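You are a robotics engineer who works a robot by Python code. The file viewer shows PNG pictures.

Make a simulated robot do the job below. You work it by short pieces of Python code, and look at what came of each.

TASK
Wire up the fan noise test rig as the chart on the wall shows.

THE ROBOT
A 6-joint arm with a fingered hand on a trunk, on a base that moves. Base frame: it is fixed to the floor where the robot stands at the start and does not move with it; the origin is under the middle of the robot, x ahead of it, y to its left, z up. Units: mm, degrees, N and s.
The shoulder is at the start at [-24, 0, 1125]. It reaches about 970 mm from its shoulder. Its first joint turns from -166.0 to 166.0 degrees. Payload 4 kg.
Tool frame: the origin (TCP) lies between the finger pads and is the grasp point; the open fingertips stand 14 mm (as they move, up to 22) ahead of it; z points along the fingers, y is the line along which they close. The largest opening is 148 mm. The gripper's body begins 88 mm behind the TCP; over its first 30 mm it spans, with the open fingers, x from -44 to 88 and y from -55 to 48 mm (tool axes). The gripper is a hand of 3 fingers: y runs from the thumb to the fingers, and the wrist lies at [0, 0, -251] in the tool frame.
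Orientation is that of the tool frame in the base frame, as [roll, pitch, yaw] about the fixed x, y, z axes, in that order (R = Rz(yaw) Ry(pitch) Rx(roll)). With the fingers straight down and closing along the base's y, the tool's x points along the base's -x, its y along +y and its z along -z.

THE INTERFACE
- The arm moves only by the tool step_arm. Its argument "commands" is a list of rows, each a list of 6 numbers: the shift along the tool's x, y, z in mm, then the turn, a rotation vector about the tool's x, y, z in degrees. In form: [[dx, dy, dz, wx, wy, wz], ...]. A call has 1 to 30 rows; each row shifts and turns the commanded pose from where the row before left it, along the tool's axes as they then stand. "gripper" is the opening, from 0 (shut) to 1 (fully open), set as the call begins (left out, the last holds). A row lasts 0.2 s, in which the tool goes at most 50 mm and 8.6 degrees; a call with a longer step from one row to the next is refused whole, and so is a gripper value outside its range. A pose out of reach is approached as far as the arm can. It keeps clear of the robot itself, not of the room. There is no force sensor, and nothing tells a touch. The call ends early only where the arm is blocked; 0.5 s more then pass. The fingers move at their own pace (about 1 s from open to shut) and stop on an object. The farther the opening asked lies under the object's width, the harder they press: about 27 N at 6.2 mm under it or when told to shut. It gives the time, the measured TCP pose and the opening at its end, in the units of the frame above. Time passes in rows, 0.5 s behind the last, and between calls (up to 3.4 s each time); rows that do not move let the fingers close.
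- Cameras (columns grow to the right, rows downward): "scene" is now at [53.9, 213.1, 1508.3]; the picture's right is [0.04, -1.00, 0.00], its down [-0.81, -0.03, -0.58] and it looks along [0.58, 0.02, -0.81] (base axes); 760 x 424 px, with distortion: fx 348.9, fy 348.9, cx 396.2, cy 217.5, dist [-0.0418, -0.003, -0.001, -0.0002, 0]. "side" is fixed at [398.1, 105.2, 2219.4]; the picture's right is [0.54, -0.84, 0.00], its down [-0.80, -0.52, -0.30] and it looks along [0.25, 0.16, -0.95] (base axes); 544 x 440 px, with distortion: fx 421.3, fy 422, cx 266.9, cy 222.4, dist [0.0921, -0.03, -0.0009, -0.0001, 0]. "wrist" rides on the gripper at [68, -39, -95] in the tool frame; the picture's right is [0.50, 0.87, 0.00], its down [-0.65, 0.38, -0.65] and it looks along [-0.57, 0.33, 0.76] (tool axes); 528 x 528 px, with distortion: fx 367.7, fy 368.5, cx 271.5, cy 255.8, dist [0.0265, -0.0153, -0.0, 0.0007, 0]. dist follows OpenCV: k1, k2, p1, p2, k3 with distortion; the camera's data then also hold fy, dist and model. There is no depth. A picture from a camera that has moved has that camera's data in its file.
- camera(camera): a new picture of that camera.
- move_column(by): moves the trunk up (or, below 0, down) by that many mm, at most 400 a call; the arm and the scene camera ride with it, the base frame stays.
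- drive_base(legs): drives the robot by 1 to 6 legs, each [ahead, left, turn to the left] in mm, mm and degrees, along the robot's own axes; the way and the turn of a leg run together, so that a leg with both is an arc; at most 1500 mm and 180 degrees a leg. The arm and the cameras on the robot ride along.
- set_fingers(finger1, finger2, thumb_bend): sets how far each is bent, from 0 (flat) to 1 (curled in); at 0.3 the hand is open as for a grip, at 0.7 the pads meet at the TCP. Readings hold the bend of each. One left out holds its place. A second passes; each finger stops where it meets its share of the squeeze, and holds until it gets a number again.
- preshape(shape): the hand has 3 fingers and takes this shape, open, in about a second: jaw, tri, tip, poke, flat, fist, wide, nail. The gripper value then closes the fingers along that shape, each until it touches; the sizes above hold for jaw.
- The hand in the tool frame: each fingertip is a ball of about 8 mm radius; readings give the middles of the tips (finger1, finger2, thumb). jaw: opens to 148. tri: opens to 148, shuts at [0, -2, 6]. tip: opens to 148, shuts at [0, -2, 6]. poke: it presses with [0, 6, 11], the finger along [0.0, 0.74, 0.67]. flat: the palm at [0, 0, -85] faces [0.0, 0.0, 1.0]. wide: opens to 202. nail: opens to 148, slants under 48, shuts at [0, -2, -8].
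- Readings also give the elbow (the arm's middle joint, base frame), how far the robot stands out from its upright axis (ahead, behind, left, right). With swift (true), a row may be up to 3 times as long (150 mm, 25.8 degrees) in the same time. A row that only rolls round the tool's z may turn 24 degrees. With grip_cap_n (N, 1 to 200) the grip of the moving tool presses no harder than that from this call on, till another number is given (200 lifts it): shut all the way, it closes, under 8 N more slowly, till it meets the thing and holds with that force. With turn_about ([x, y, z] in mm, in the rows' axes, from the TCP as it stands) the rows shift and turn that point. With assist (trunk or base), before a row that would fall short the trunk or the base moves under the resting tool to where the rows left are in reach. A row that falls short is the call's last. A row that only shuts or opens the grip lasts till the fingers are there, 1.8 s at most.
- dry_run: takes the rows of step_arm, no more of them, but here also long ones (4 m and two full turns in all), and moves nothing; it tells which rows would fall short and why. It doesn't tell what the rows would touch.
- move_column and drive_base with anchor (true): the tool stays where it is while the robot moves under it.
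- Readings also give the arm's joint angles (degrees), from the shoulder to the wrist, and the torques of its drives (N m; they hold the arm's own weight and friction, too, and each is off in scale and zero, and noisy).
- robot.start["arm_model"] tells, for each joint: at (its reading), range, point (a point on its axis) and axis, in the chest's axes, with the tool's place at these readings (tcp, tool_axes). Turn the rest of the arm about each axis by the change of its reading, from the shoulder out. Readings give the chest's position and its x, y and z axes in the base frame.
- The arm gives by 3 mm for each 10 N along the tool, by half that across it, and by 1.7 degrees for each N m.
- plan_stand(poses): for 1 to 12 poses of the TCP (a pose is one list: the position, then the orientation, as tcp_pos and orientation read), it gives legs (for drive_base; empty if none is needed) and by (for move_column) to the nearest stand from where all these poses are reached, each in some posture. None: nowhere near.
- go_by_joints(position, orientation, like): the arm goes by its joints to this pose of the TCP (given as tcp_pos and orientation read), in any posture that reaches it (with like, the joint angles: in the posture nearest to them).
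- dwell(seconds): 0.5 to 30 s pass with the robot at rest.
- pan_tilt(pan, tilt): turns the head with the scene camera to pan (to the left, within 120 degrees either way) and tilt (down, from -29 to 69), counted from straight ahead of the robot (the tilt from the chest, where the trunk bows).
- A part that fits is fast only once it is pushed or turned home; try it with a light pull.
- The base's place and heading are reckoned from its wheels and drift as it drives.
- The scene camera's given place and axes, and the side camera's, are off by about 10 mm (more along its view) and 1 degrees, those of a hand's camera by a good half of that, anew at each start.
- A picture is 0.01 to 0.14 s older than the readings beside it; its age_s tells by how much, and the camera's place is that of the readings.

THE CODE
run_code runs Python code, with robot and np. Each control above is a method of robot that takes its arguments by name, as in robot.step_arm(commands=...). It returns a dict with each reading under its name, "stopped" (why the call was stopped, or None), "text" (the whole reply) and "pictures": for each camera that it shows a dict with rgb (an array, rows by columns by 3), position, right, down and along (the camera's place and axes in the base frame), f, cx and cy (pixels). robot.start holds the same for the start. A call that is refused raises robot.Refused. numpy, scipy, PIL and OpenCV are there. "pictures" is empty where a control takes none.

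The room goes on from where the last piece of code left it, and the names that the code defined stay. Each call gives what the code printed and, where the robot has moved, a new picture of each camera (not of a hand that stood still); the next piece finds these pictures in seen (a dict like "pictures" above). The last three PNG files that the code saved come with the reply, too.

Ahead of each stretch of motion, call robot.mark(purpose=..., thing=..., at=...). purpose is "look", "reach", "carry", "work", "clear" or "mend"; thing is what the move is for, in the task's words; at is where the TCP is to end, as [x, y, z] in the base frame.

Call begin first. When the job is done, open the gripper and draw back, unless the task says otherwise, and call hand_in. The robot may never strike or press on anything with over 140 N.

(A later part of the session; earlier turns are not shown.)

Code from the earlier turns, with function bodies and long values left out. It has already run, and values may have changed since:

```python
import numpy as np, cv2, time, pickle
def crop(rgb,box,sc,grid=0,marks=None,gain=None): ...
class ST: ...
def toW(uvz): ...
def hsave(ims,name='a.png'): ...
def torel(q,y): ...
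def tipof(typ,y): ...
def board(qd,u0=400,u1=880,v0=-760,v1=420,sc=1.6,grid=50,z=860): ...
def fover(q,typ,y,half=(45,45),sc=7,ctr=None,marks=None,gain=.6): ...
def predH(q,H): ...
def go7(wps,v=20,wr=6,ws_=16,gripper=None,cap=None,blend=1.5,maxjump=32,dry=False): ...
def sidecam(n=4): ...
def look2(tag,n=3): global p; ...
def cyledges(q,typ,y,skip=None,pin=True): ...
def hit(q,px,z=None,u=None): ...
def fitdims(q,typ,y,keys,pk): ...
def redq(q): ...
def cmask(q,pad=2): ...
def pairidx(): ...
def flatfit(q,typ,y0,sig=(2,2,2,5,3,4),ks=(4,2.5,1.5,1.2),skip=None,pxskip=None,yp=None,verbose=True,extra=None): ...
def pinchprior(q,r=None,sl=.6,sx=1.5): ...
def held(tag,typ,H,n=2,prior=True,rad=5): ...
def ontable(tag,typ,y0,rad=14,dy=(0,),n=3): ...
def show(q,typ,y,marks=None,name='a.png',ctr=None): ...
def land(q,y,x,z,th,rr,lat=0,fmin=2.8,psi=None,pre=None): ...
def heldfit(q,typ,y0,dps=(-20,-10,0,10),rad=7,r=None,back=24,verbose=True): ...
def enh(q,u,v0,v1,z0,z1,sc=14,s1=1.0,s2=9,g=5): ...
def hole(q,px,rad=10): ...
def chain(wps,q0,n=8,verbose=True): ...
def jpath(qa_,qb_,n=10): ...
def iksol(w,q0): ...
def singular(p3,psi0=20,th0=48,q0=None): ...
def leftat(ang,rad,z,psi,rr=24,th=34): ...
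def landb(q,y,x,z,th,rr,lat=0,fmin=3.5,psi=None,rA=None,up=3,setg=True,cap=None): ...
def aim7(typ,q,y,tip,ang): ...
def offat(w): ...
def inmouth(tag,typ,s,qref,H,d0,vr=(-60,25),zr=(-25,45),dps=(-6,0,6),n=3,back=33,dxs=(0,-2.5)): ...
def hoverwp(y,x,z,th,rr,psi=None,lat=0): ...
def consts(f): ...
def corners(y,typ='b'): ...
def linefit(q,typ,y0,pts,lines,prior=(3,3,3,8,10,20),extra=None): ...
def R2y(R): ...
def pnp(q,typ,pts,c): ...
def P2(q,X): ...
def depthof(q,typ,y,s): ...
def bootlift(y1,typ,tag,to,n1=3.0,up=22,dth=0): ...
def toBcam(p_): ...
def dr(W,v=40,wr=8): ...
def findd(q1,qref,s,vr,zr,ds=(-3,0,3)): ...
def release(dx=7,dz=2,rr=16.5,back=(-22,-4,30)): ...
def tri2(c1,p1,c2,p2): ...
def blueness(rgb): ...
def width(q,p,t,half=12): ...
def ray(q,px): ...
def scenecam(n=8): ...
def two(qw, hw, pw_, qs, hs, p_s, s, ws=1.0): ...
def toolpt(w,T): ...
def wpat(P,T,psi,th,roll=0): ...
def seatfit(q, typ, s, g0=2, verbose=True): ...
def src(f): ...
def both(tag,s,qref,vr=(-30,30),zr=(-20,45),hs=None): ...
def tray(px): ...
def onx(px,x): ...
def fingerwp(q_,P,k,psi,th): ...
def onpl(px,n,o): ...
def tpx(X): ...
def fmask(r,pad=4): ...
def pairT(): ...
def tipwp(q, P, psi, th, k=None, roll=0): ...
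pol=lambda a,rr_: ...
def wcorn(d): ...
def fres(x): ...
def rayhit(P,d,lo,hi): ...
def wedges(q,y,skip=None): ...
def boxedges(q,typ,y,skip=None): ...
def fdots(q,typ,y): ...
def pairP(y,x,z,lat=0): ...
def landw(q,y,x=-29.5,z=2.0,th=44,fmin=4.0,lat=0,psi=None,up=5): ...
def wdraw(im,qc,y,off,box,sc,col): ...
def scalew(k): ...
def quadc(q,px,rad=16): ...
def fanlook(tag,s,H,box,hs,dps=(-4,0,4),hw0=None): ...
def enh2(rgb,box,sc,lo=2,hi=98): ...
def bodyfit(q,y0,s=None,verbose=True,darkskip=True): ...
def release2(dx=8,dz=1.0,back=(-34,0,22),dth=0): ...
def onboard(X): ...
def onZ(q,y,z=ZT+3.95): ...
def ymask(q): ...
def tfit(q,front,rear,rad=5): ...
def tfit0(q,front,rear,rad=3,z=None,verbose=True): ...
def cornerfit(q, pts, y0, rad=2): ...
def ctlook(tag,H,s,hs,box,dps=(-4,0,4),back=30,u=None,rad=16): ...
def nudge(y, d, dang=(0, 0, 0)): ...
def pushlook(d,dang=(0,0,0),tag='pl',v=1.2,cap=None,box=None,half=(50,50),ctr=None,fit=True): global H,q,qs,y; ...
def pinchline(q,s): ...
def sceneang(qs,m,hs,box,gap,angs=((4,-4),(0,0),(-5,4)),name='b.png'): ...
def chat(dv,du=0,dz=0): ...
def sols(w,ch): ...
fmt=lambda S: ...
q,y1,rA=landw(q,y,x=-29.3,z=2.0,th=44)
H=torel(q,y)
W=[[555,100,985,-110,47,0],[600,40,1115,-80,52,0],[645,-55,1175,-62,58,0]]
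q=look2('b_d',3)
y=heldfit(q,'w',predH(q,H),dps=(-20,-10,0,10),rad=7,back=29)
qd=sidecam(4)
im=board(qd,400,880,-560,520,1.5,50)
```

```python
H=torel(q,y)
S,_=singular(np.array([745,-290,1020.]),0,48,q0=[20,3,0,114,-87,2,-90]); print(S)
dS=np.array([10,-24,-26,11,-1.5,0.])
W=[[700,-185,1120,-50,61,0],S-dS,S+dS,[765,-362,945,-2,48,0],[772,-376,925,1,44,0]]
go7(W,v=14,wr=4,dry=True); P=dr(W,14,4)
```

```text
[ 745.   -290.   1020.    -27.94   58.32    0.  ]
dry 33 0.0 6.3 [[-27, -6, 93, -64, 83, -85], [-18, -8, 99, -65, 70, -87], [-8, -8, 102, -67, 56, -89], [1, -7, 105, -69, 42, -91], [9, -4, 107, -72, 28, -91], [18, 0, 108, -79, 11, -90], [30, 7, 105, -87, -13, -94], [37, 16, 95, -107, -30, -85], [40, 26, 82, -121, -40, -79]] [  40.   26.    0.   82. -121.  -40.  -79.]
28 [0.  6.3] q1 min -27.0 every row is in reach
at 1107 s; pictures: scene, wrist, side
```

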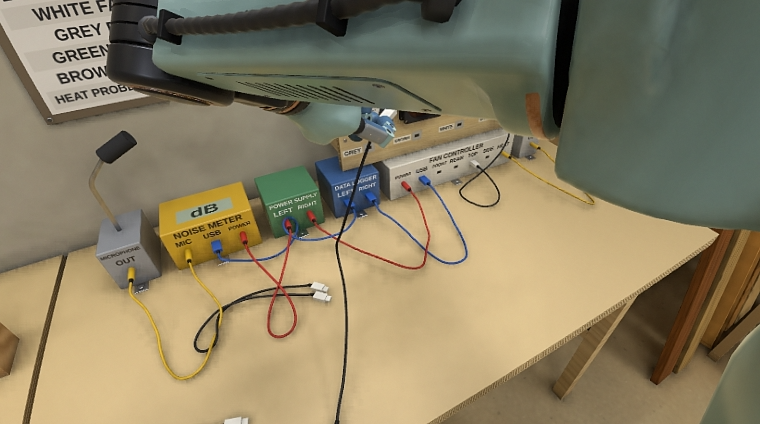

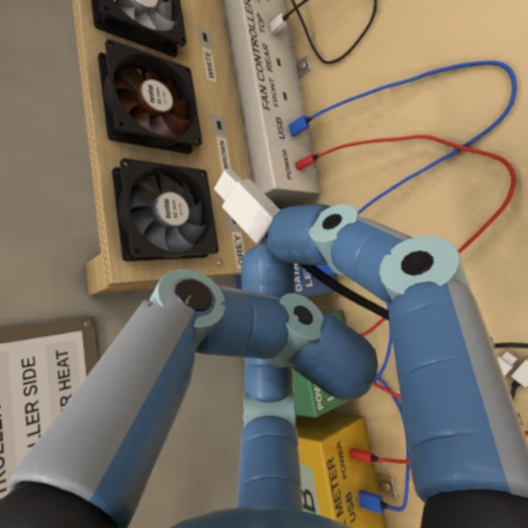

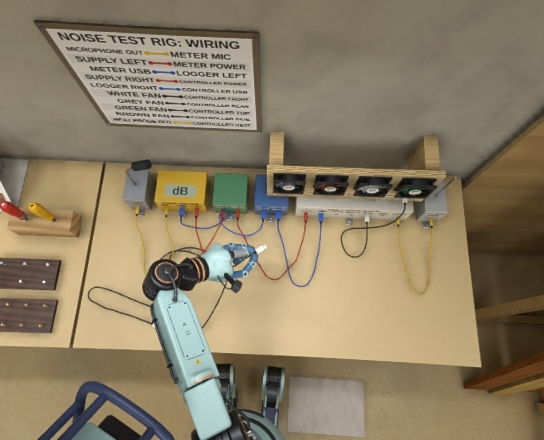

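```python
r=go7(W,v=13,wr=3.5)
q=look2('b_e',4); y=heldfit(q,'w',predH(q,H),dps=(-20,-10,0,10),rad=7,back=29)
qd=sidecam(4); im=board(qd,400,880,-560,320,1.5,50); im.save('b.png'); qs=scenecam(8)
hsave([fover(q,'w',y,half=(80,100),sc=5,ctr=np.array([240,160]),gain=.9),crop(qs['rgb'],(420,140,500,215),12,grid=5,gain=1.0)],'a.png')
```

```text
t 1115.4 36 rows; at [ 772. -376.  925.    1.   44.    0.] -120.00000000000003 err [-2.18 -0.31 -0.57  0.12  0.3   0.  ] q [39.6, 25.7, 0.0, 82.5, -120.3, -40.4, -79.4]
flat [ 809.52 -378.78  911.64   -3.23    9.92   -3.65] +- [0.28 0.29 0.41 0.89 1.32 0.55] n 85 med 0.09
score 38.7 [[-28.9, -5.9, 2.4], [-29.4, 7.9, 3.6], [-72.1, -4.4, 24.3]] th_eff 34.1
at 1115 s; pictures: scene, wrist, side, b.png, a.png
```

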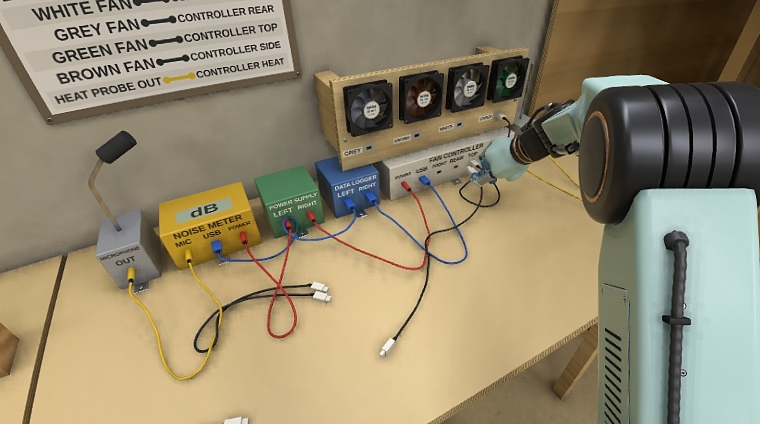

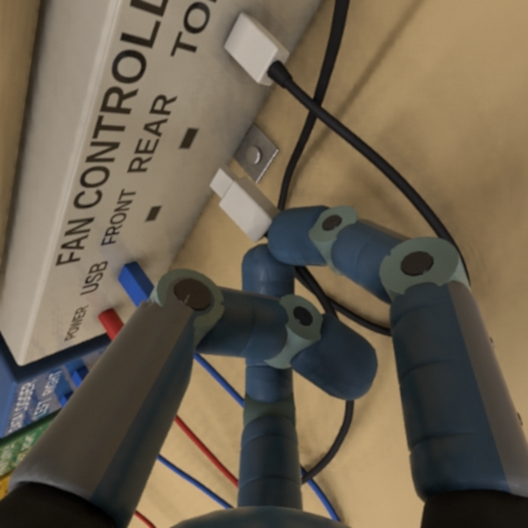

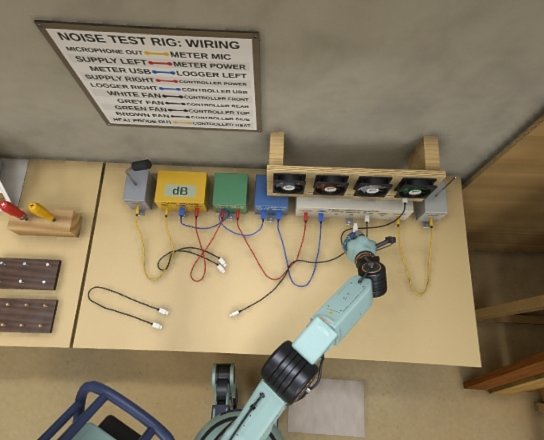

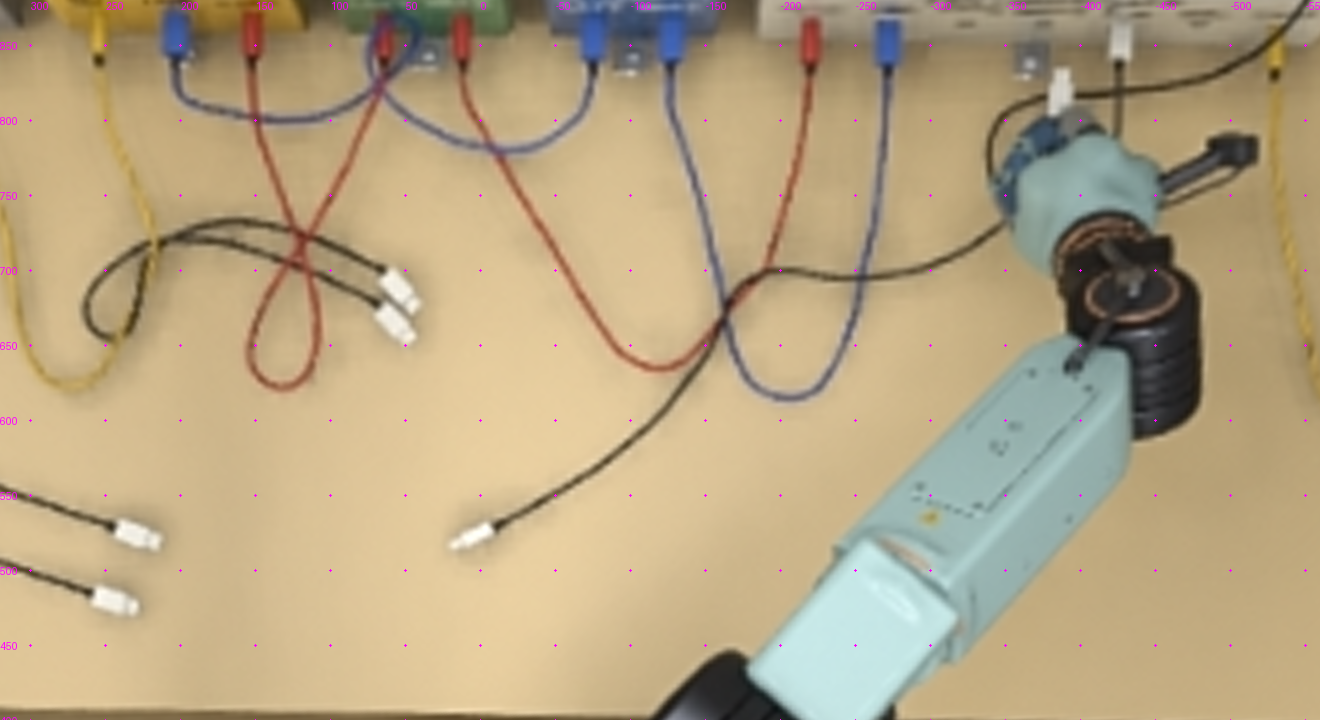

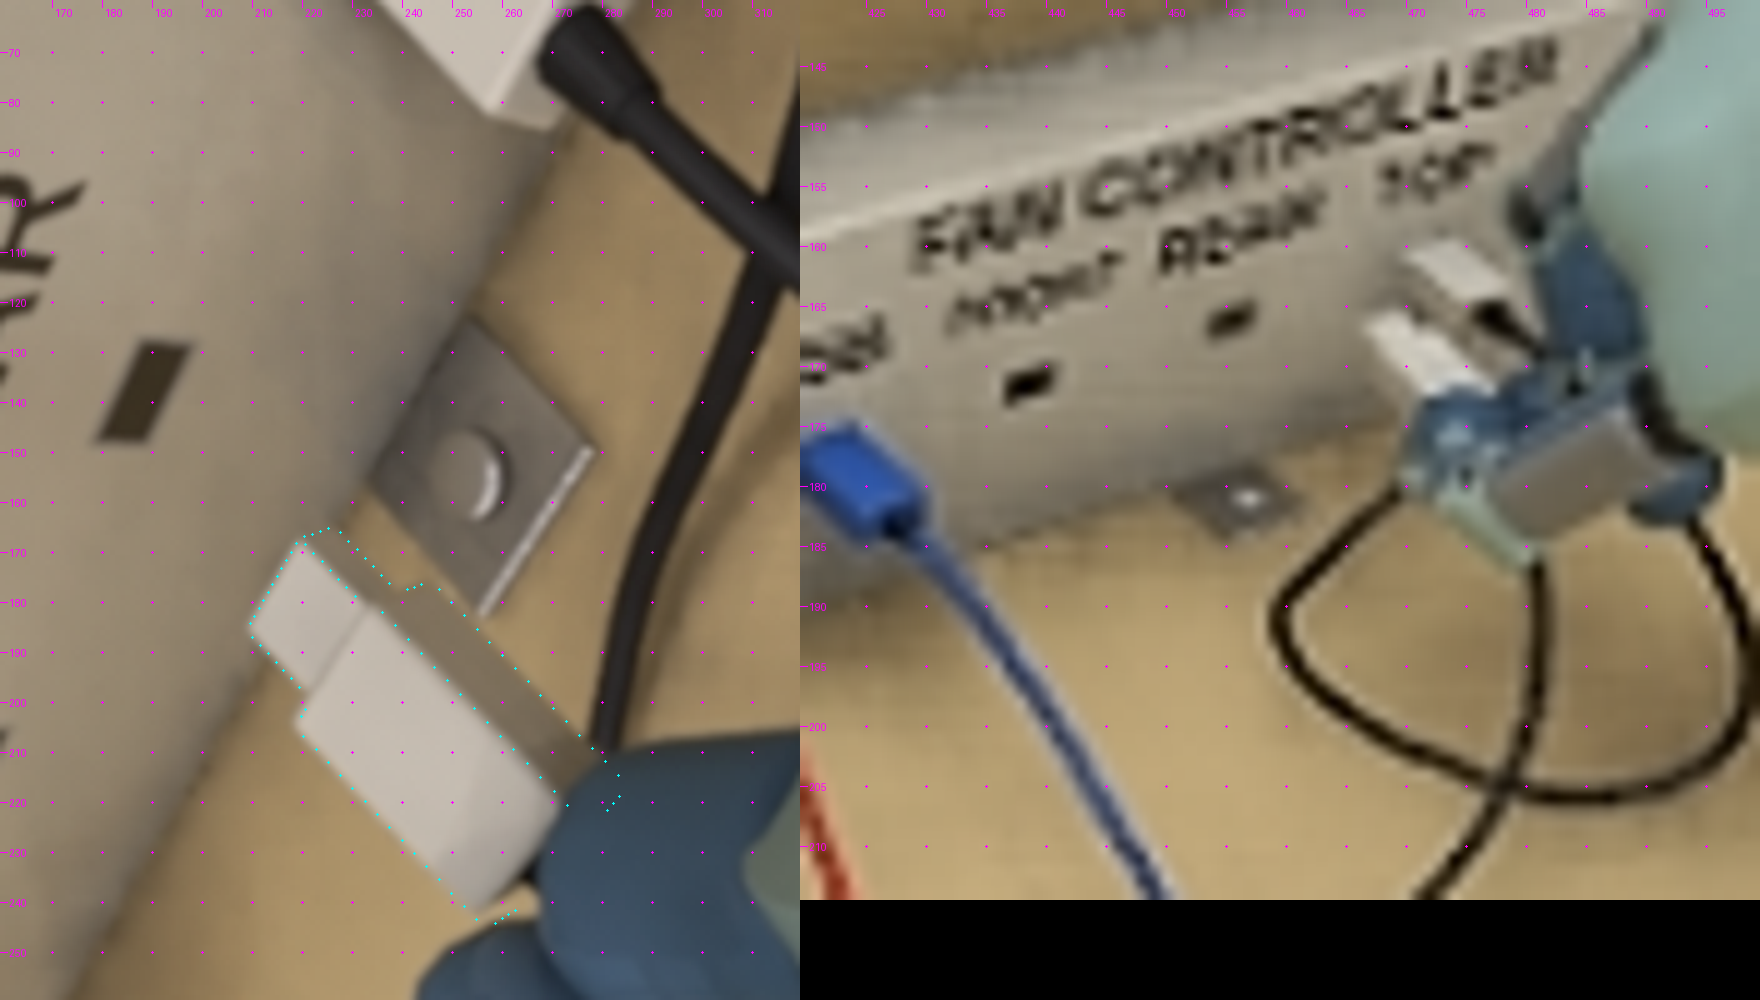

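```python
hR=quadc(q,(188,138))[0]; hF=quadc(q,(153,213),12)[0]; print(hR,hF)
for u in (850,853,856): 
    P=[hit(q,h,u=u) for h in (hR,hF)]; print(u,np.round(P,1).tolist(),np.diff([p_[1] for p_ in P]))
yt=tfit0(q,(235,31),(271,68),z=901); print(yt)
qsb=toBcam(qs); hsR=hole(qs,(455.3,166.2),4); hsF=hole(qs,(438.5,171.5),4); print(hsR,hsF)
ims=[]
for u in (851,854):
    s=hit(q,hR,u=u); box=(448,155,480,180)
    ims.append(wdraw(crop(qs['rgb'],box,28,grid=5,gain=1.0),qsb,y,hsR-P2(qsb,s),box,28,(255,0,0))); print(tipof('w',y)-s,hsR-P2(qsb,s))
hsave(ims,'a.png')
```

```text
[188.44 137.92] [152.89 213.05]
850 [[850.0, -372.2, 901.2], [850.0, -324.4, 902.1]] [47.82]
853 [[853.0, -370.0, 897.9], [853.0, -320.8, 898.9]] [49.13]
856 [[856.0, -367.7, 894.7], [856.0, -317.3, 895.6]] [50.44]
flat [ 853.58 -419.13  895.13   -0.61   -1.35    1.03] +- [0.41 0.12 0.45 0.27 0.58 0.54] n 78 med 0.13
[ 853.58 -419.13  895.13   -0.61   -1.35    1.03]
[455.46 166.28] [438.61 171.51]
[-33.26  -7.8   12.99] [-2.95  5.64]
[-36.26 -10.02  16.23] [-1.36  4.82]
at 1115 s; pictures: a.png
```

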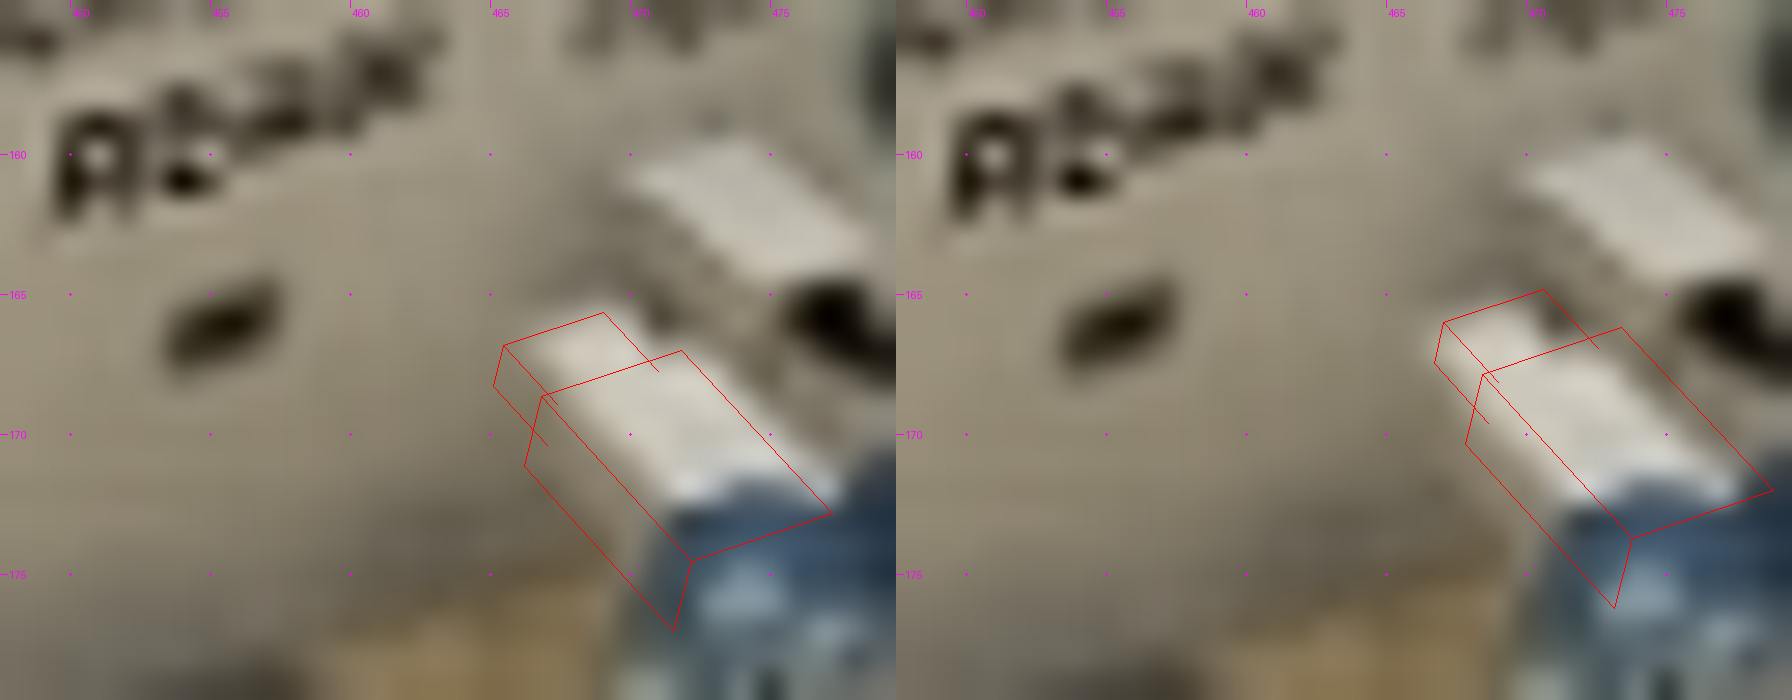

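```python
def aimrel(q,y,tip,ang=(0,0,0),dth=0):
    a=aim7('w',q,y,np.array(tip,float),list(ang)); da=a[3:6]-ST.w[3:6]+[0,dth,0]; return nudge(y,np.array(tip)-tipof('w',y),da)
H=torel(q,y); s=hit(q,hR,u=852.7); boxR=(447,154,474,179); ST.box=boxR
w9=aimrel(q,y,s+[-9,0,0.3],(0,1,0)); print(w9,s)
robot.mark(purpose='carry',thing=ST.thing,at=list(np.round(toW(w9[:3]+[17,0,0]),0)))
r=go7([w9+[-7,0,3,0,0,0],w9],v=5,wr=3); rB=r
q,y,qs,s=ctlook('b_f',H,s,hsR,boxR,back=29)
```

```text
[ 800.2  -370.88  917.76    4.23   35.38    4.33] [ 852.7  -370.18  898.26]
t 1117.1 7 rows; at [ 800.2  -370.88  917.76    4.23   35.38    4.33] -120.00000000000003 err [-0.61 -1.06 -0.55 -0.01 -0.08  0.07] q [37.5, 34.3, 0.0, 63.5, -137.6, -53.6, -59.9]
flat [ 836.46 -371.19  898.51   -1.74    1.88   -0.7 ] +- [0.23 0.37 0.46 1.01 1.33 0.53] n 78 med 0.07
score 36.8 [[-28.6, -6.3, 2.7], [-29.4, 7.4, 4.0], [-71.3, -6.3, 25.5]] th_eff 33.5
hole px [205.5 164.2] 188 s [ 852.7 -368.8  896.7]
tip-socket [-7.89 -2.6   2.12]
at 1117 s; pictures: scene, wrist, side, a.png
```

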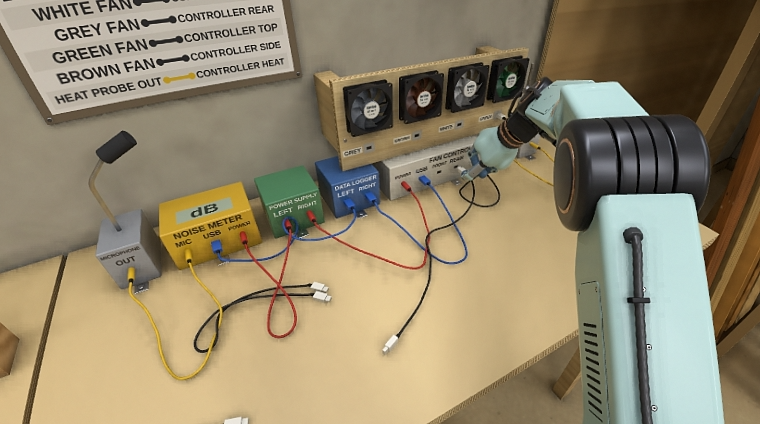

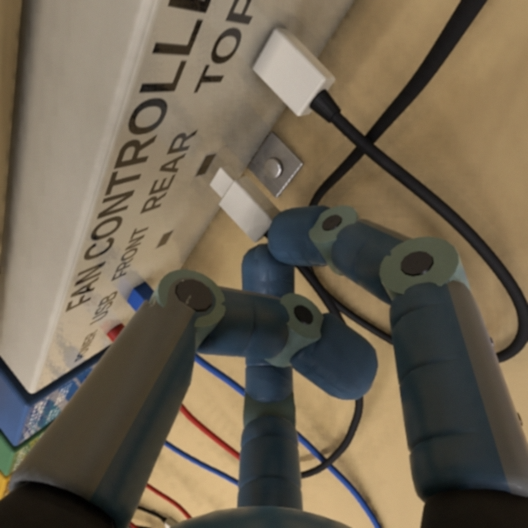

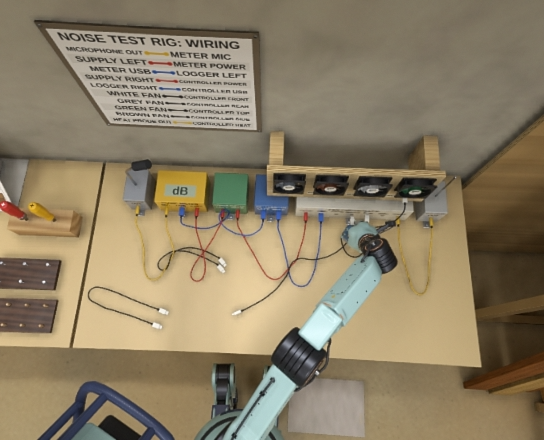

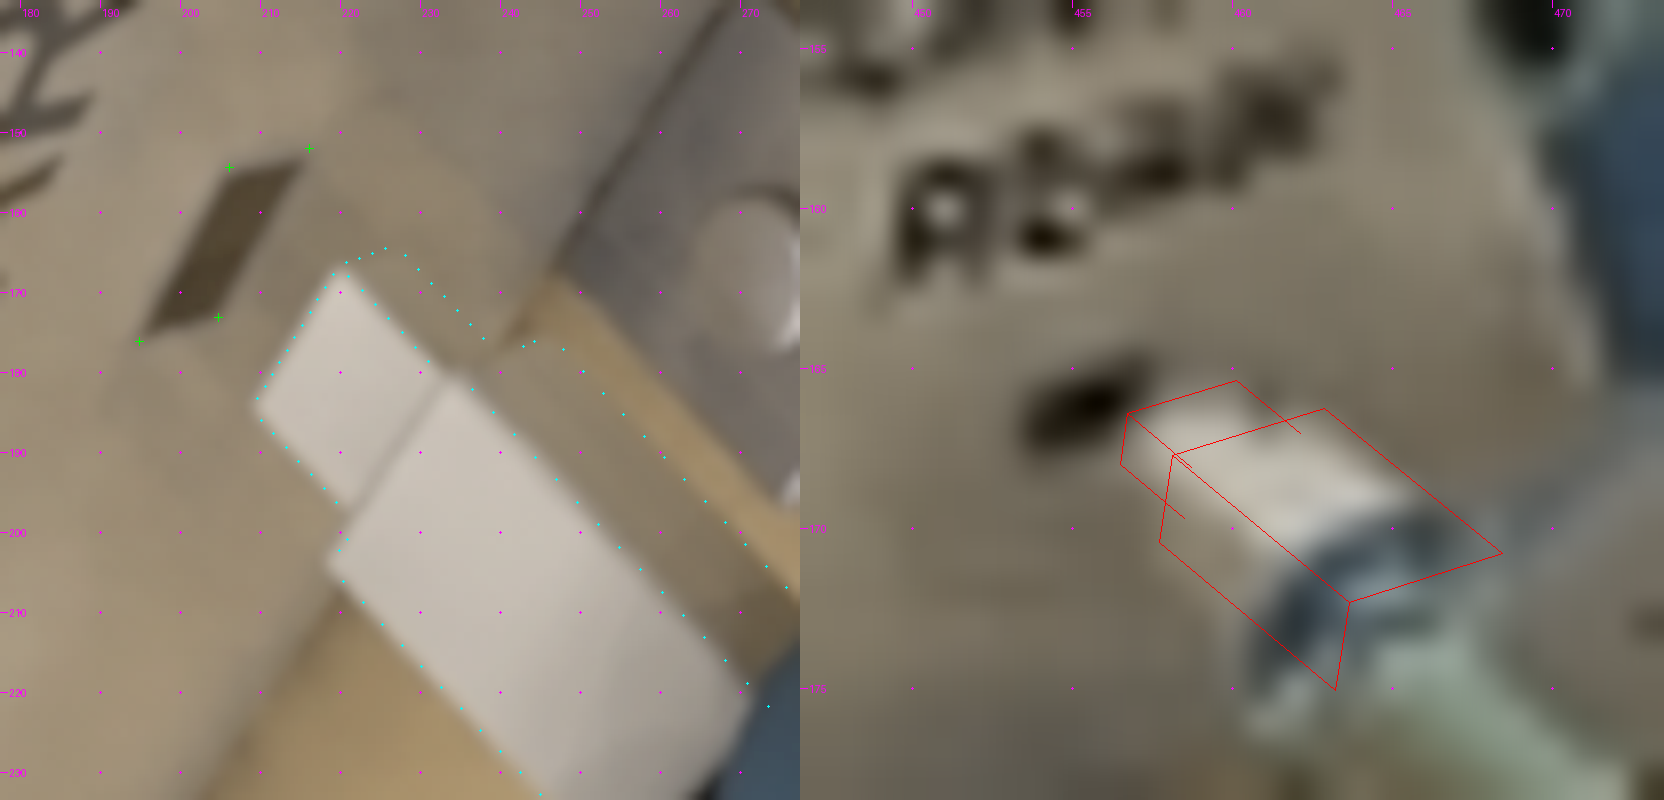

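```python
H=torel(q,y); w2=nudge(y,(5.6,2.2,-1.7),(1.2,-0.3,0.3))
r=go7([w2],v=2.5); rB=r
s_prev=s.copy()
q,y,qs,s=ctlook('b_g',H,s,hsR,boxR,back=29)
```

```text
t 1118.2 4 rows; at [ 805.93 -369.73  916.31    5.43   35.08    4.63] -120.00000000000003 err [-0.5  -0.28 -0.66 -0.01 -0.28 -0.03] q [37.2, 35.7, 0.0, 61.0, -138.3, -55.3, -59.7]
flat [ 841.47 -369.56  897.56   -1.55    2.2    -0.38] +- [0.22 0.39 0.48 1.18 1.51 0.55] n 70 med 0.21
score 35.5 [[-28.5, -6.6, 2.4], [-29.6, 7.1, 3.8], [-70.9, -7.3, 25.9]] th_eff 32.9
hole px [213.  168.6] 174 s [ 852.7 -369.7  897.7]
tip-socket [-2.87 -0.09  0.16]
at 1118 s; pictures: scene, wrist, side, a.png
```

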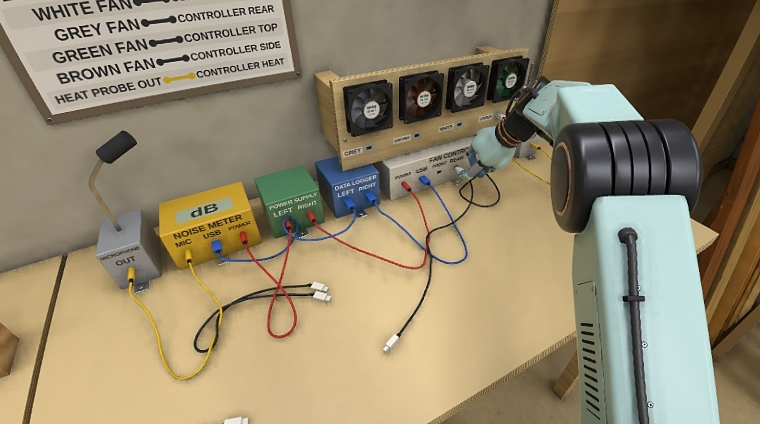

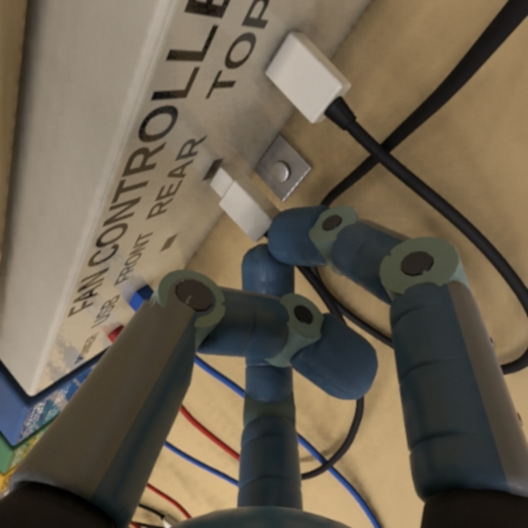

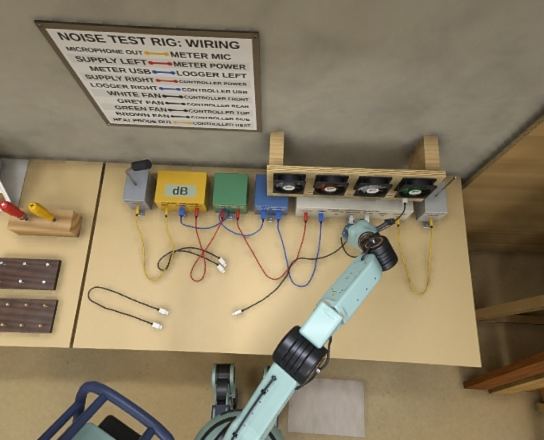

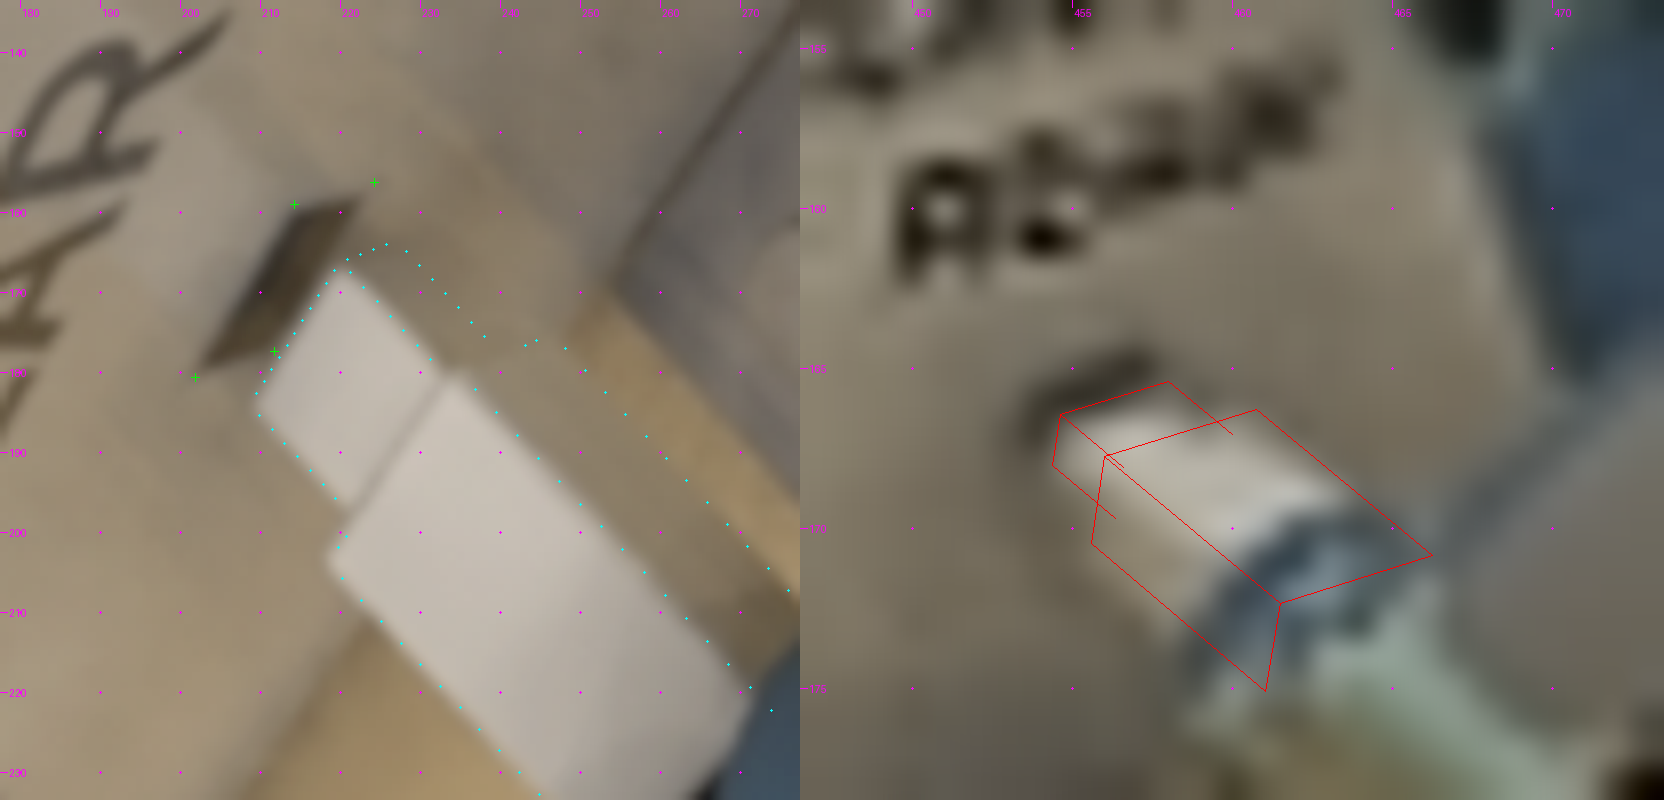

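```python
H=torel(q,y)
robot.mark(purpose='work',thing=ST.thing,at=list(np.round(toW(ST.w[:3]+[18,0,0]),0)))
r=pushlook((6.5,-0.1,0.2),v=1.3,cap=20)
sceneang(qs,s,hsR,(450,160,470,178),6)
```

```text
t 1119.9 7 rows; at [ 812.43 -369.83  916.51    5.43   35.08    4.63] -120.00000000000003 err [-1.53 -1.35 -0.66 -0.01 -0.28 -0.03] q [36.9, 36.7, 0.0, 59.0, -139.0, -55.9, -58.5]
F [ 4.9 -0.7 -0. ] [[6.9, 6.4, 2.5], [-5.6, 5.0, 3.1]]
[ 844.7 -372.4  901.4   -5.7    9.8    0.4] [[-26.9, -6.3, 1.9], [-27.6, 6.2, 3.2]] body-socket [-8.  -2.7  3.7]
at 1120 s; pictures: scene, wrist, side, a.png, b.png
```

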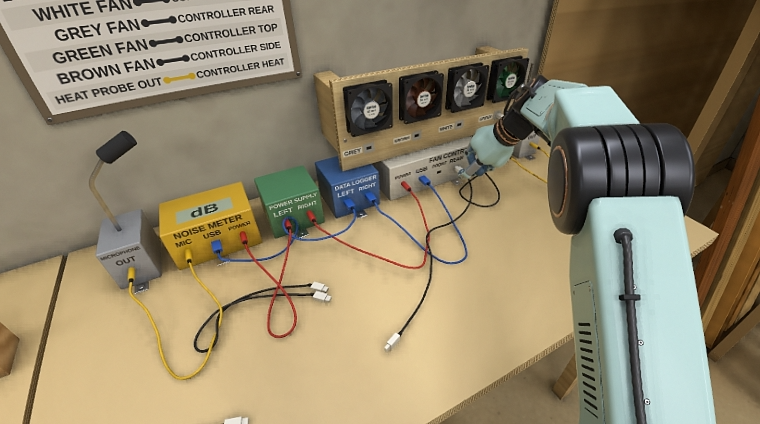

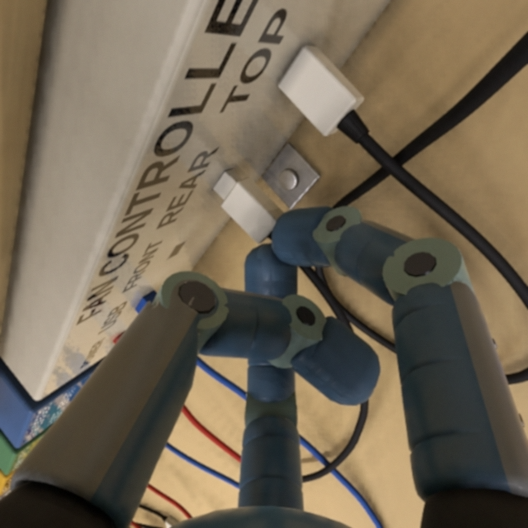

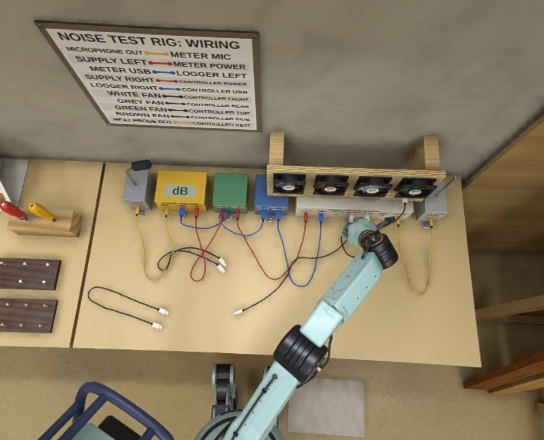

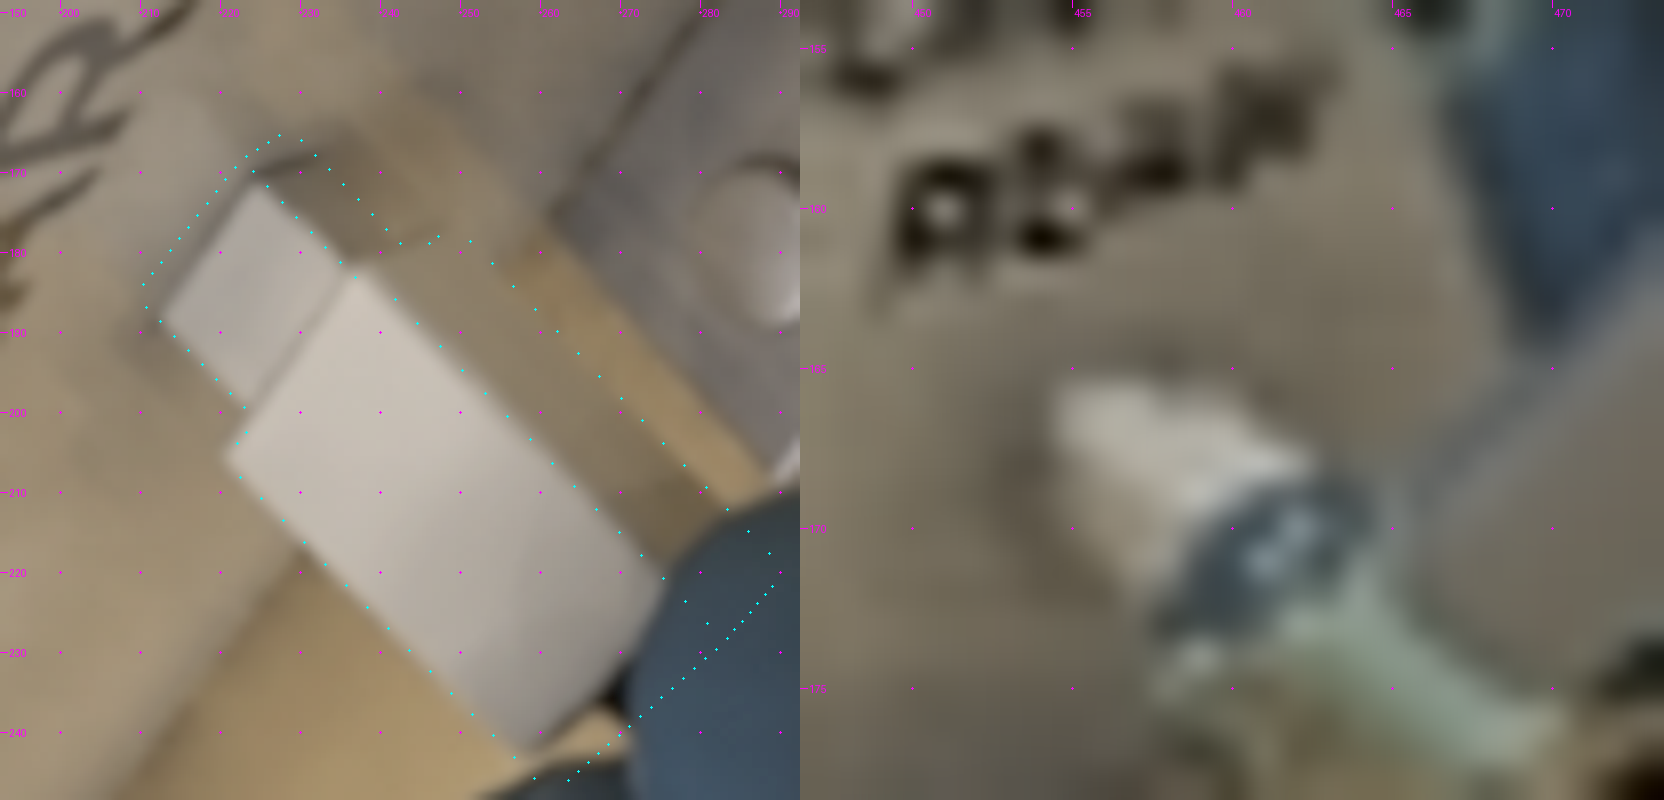

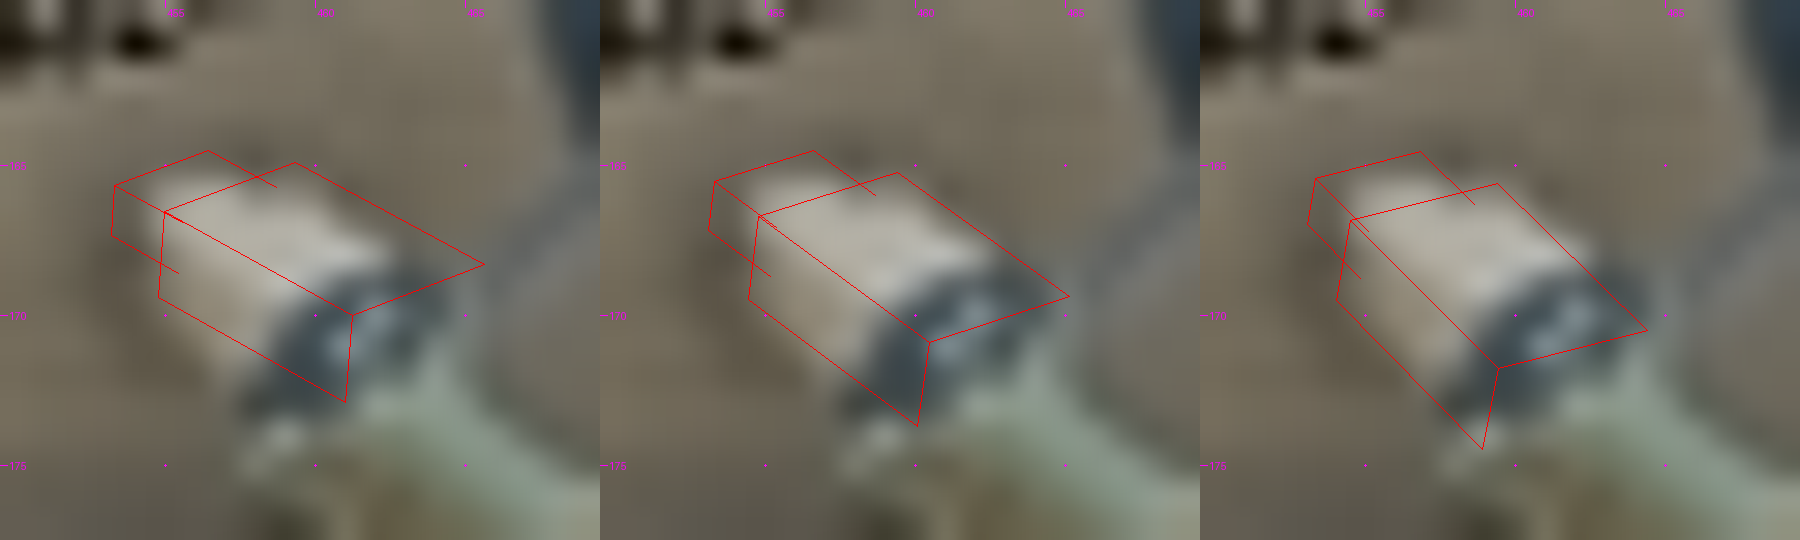

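```python
r=pushlook((4.0,-0.6,1.2),v=1.1)
sceneang(qs,s,hsR,(450,160,470,178),5)
```

```text
t 1121.1 5 rows; at [ 816.43 -370.43  917.71    5.43   35.08    4.63] -120.00000000000003 err [-4.23 -0.37 -0.05  0.09 -0.38  0.07] q [36.7, 37.3, 0.0, 57.6, -139.5, -56.5, -57.7]
F [ 9.7 -1.4  0.1] [[7.0, 9.2, 1.6], [-6.4, 6.2, 3.2]]
[ 847.  -371.3  900.8   -4.1    7.2   -0.8] [[-30.8, -7.3, 2.5], [-29.5, 6.3, 4.0]] body-socket [-5.7 -1.6  3.1]
at 1121 s; pictures: scene, wrist, side, a.png, b.png
```

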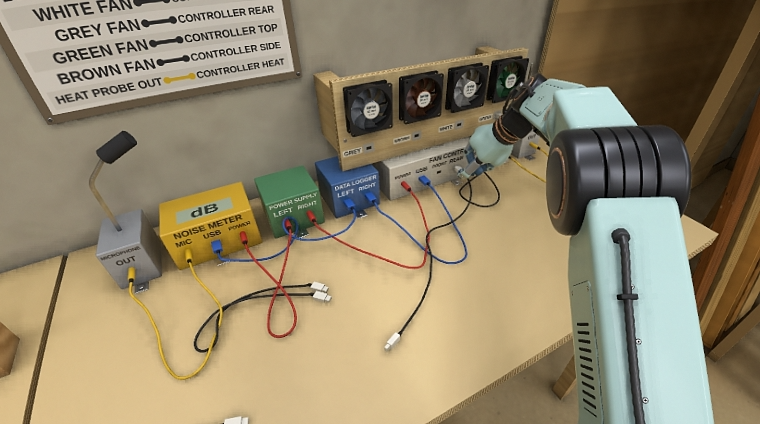

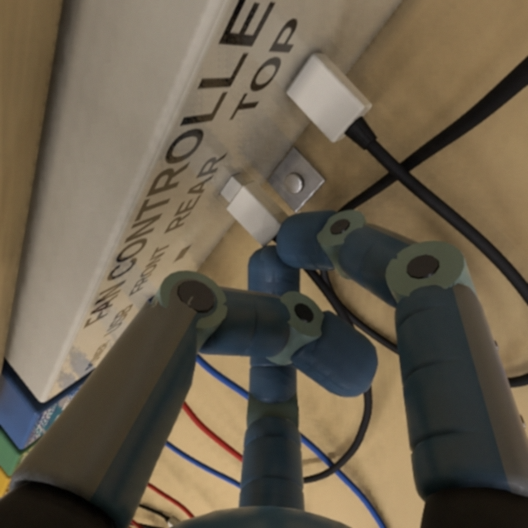

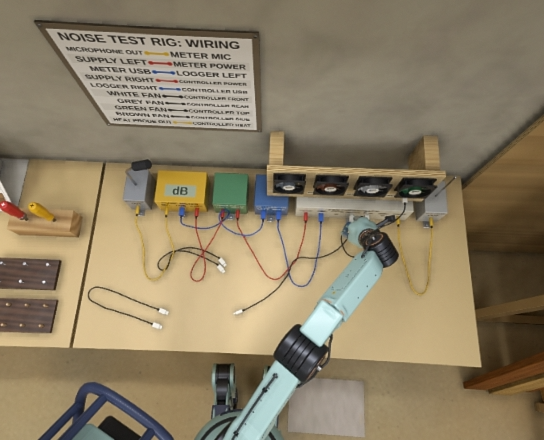

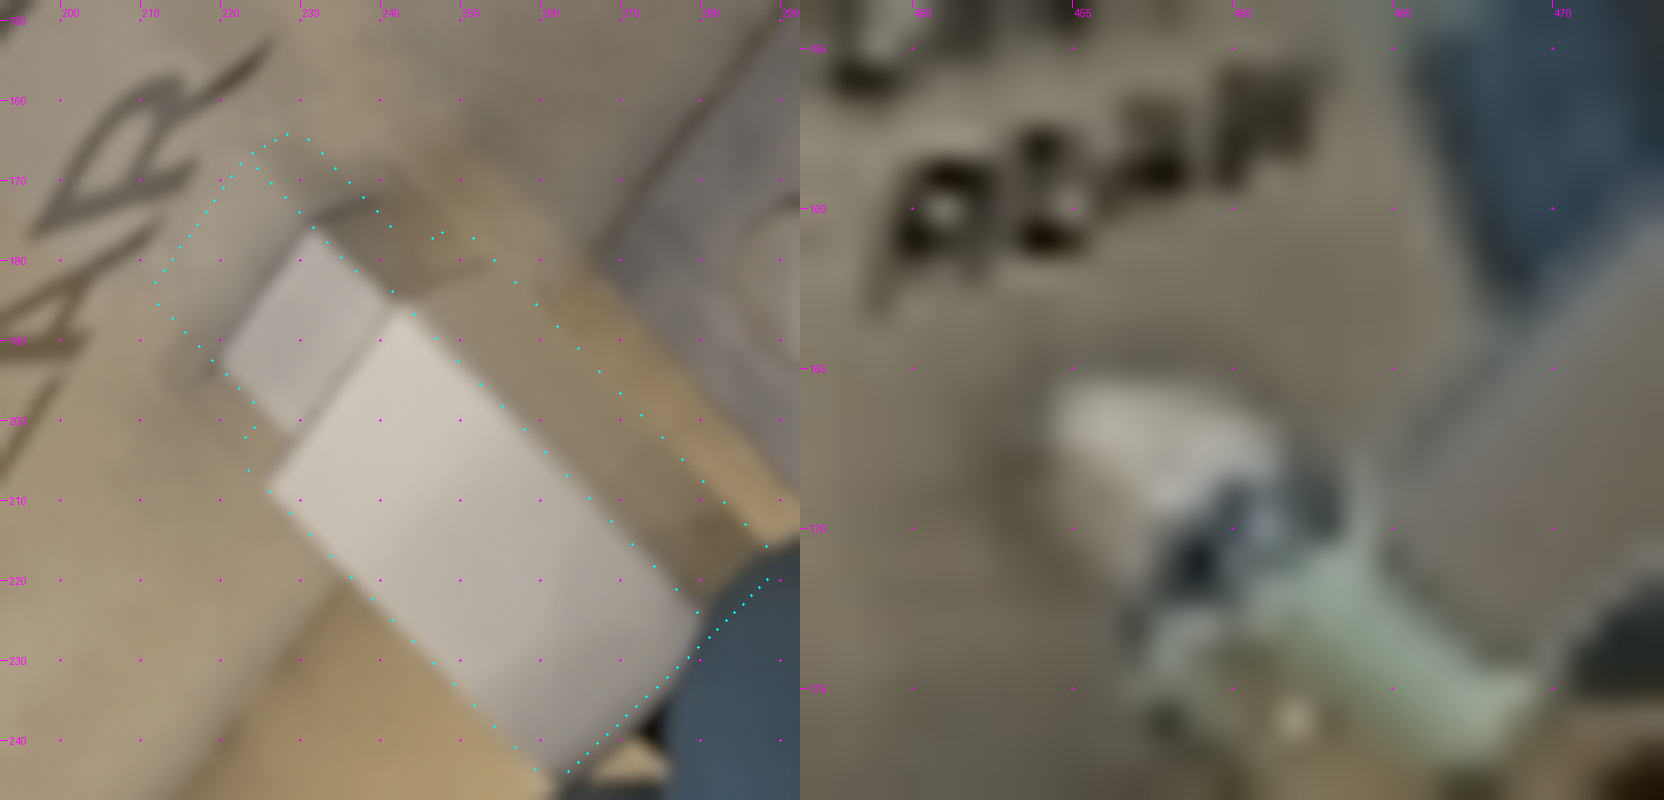

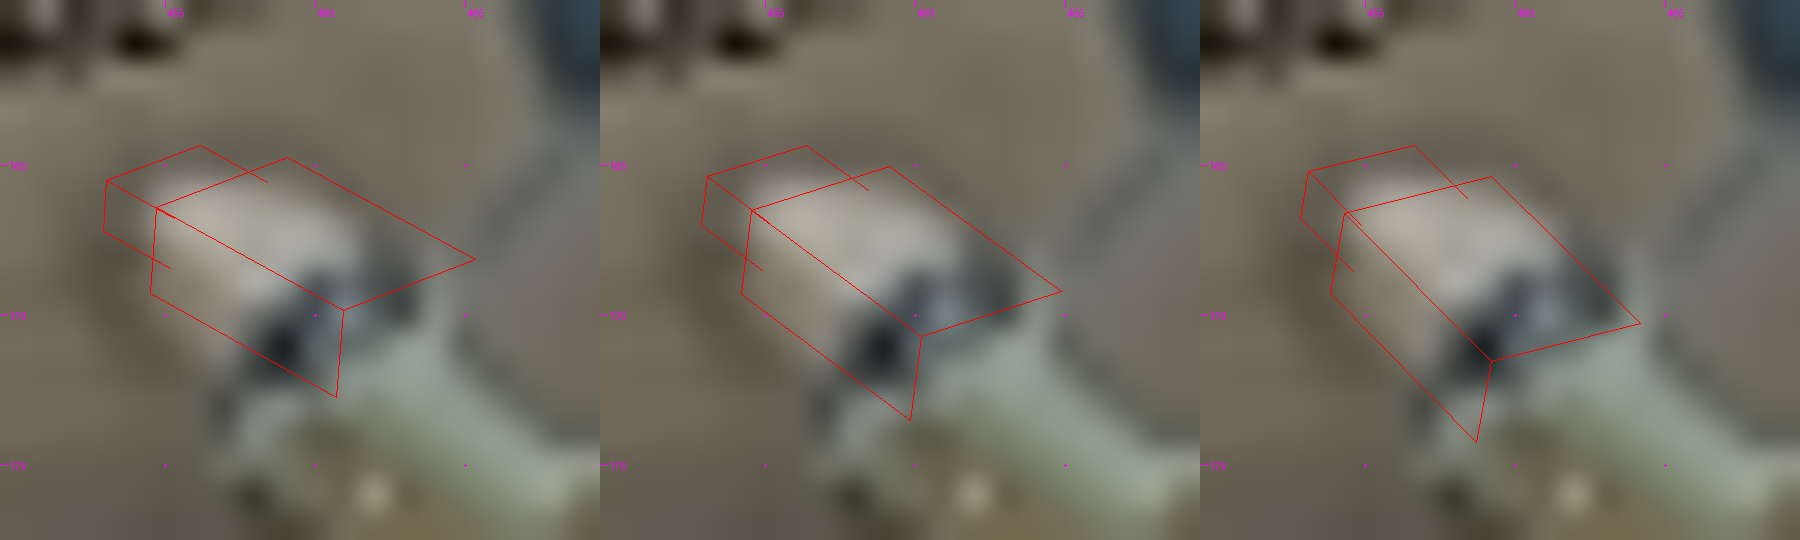

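```python
r=pushlook((5.0,-0.4,0.8),v=1.1)
```

```text
t 1122.6 6 rows; at [ 821.43 -370.83  918.51    5.43   35.08    4.63] -120.00000000000003 err [-3.75 -1.73 -0.15  0.19 -0.38  0.07] q [36.5, 38.2, 0.0, 55.7, -140.0, -57.2, -56.7]
F [10.9 -2.2 -0.6] [[6.1, 10.1, 1.8], [-6.8, 7.3, 3.0]]
[ 851.2 -373.1  901.3   -8.4   13.    -1.3] [[-29.6, -7.4, 3.6], [-29.4, 5.7, 5.5]] body-socket [-1.5 -3.4  3.6]
at 1123 s; pictures: scene, wrist, side, a.png
```

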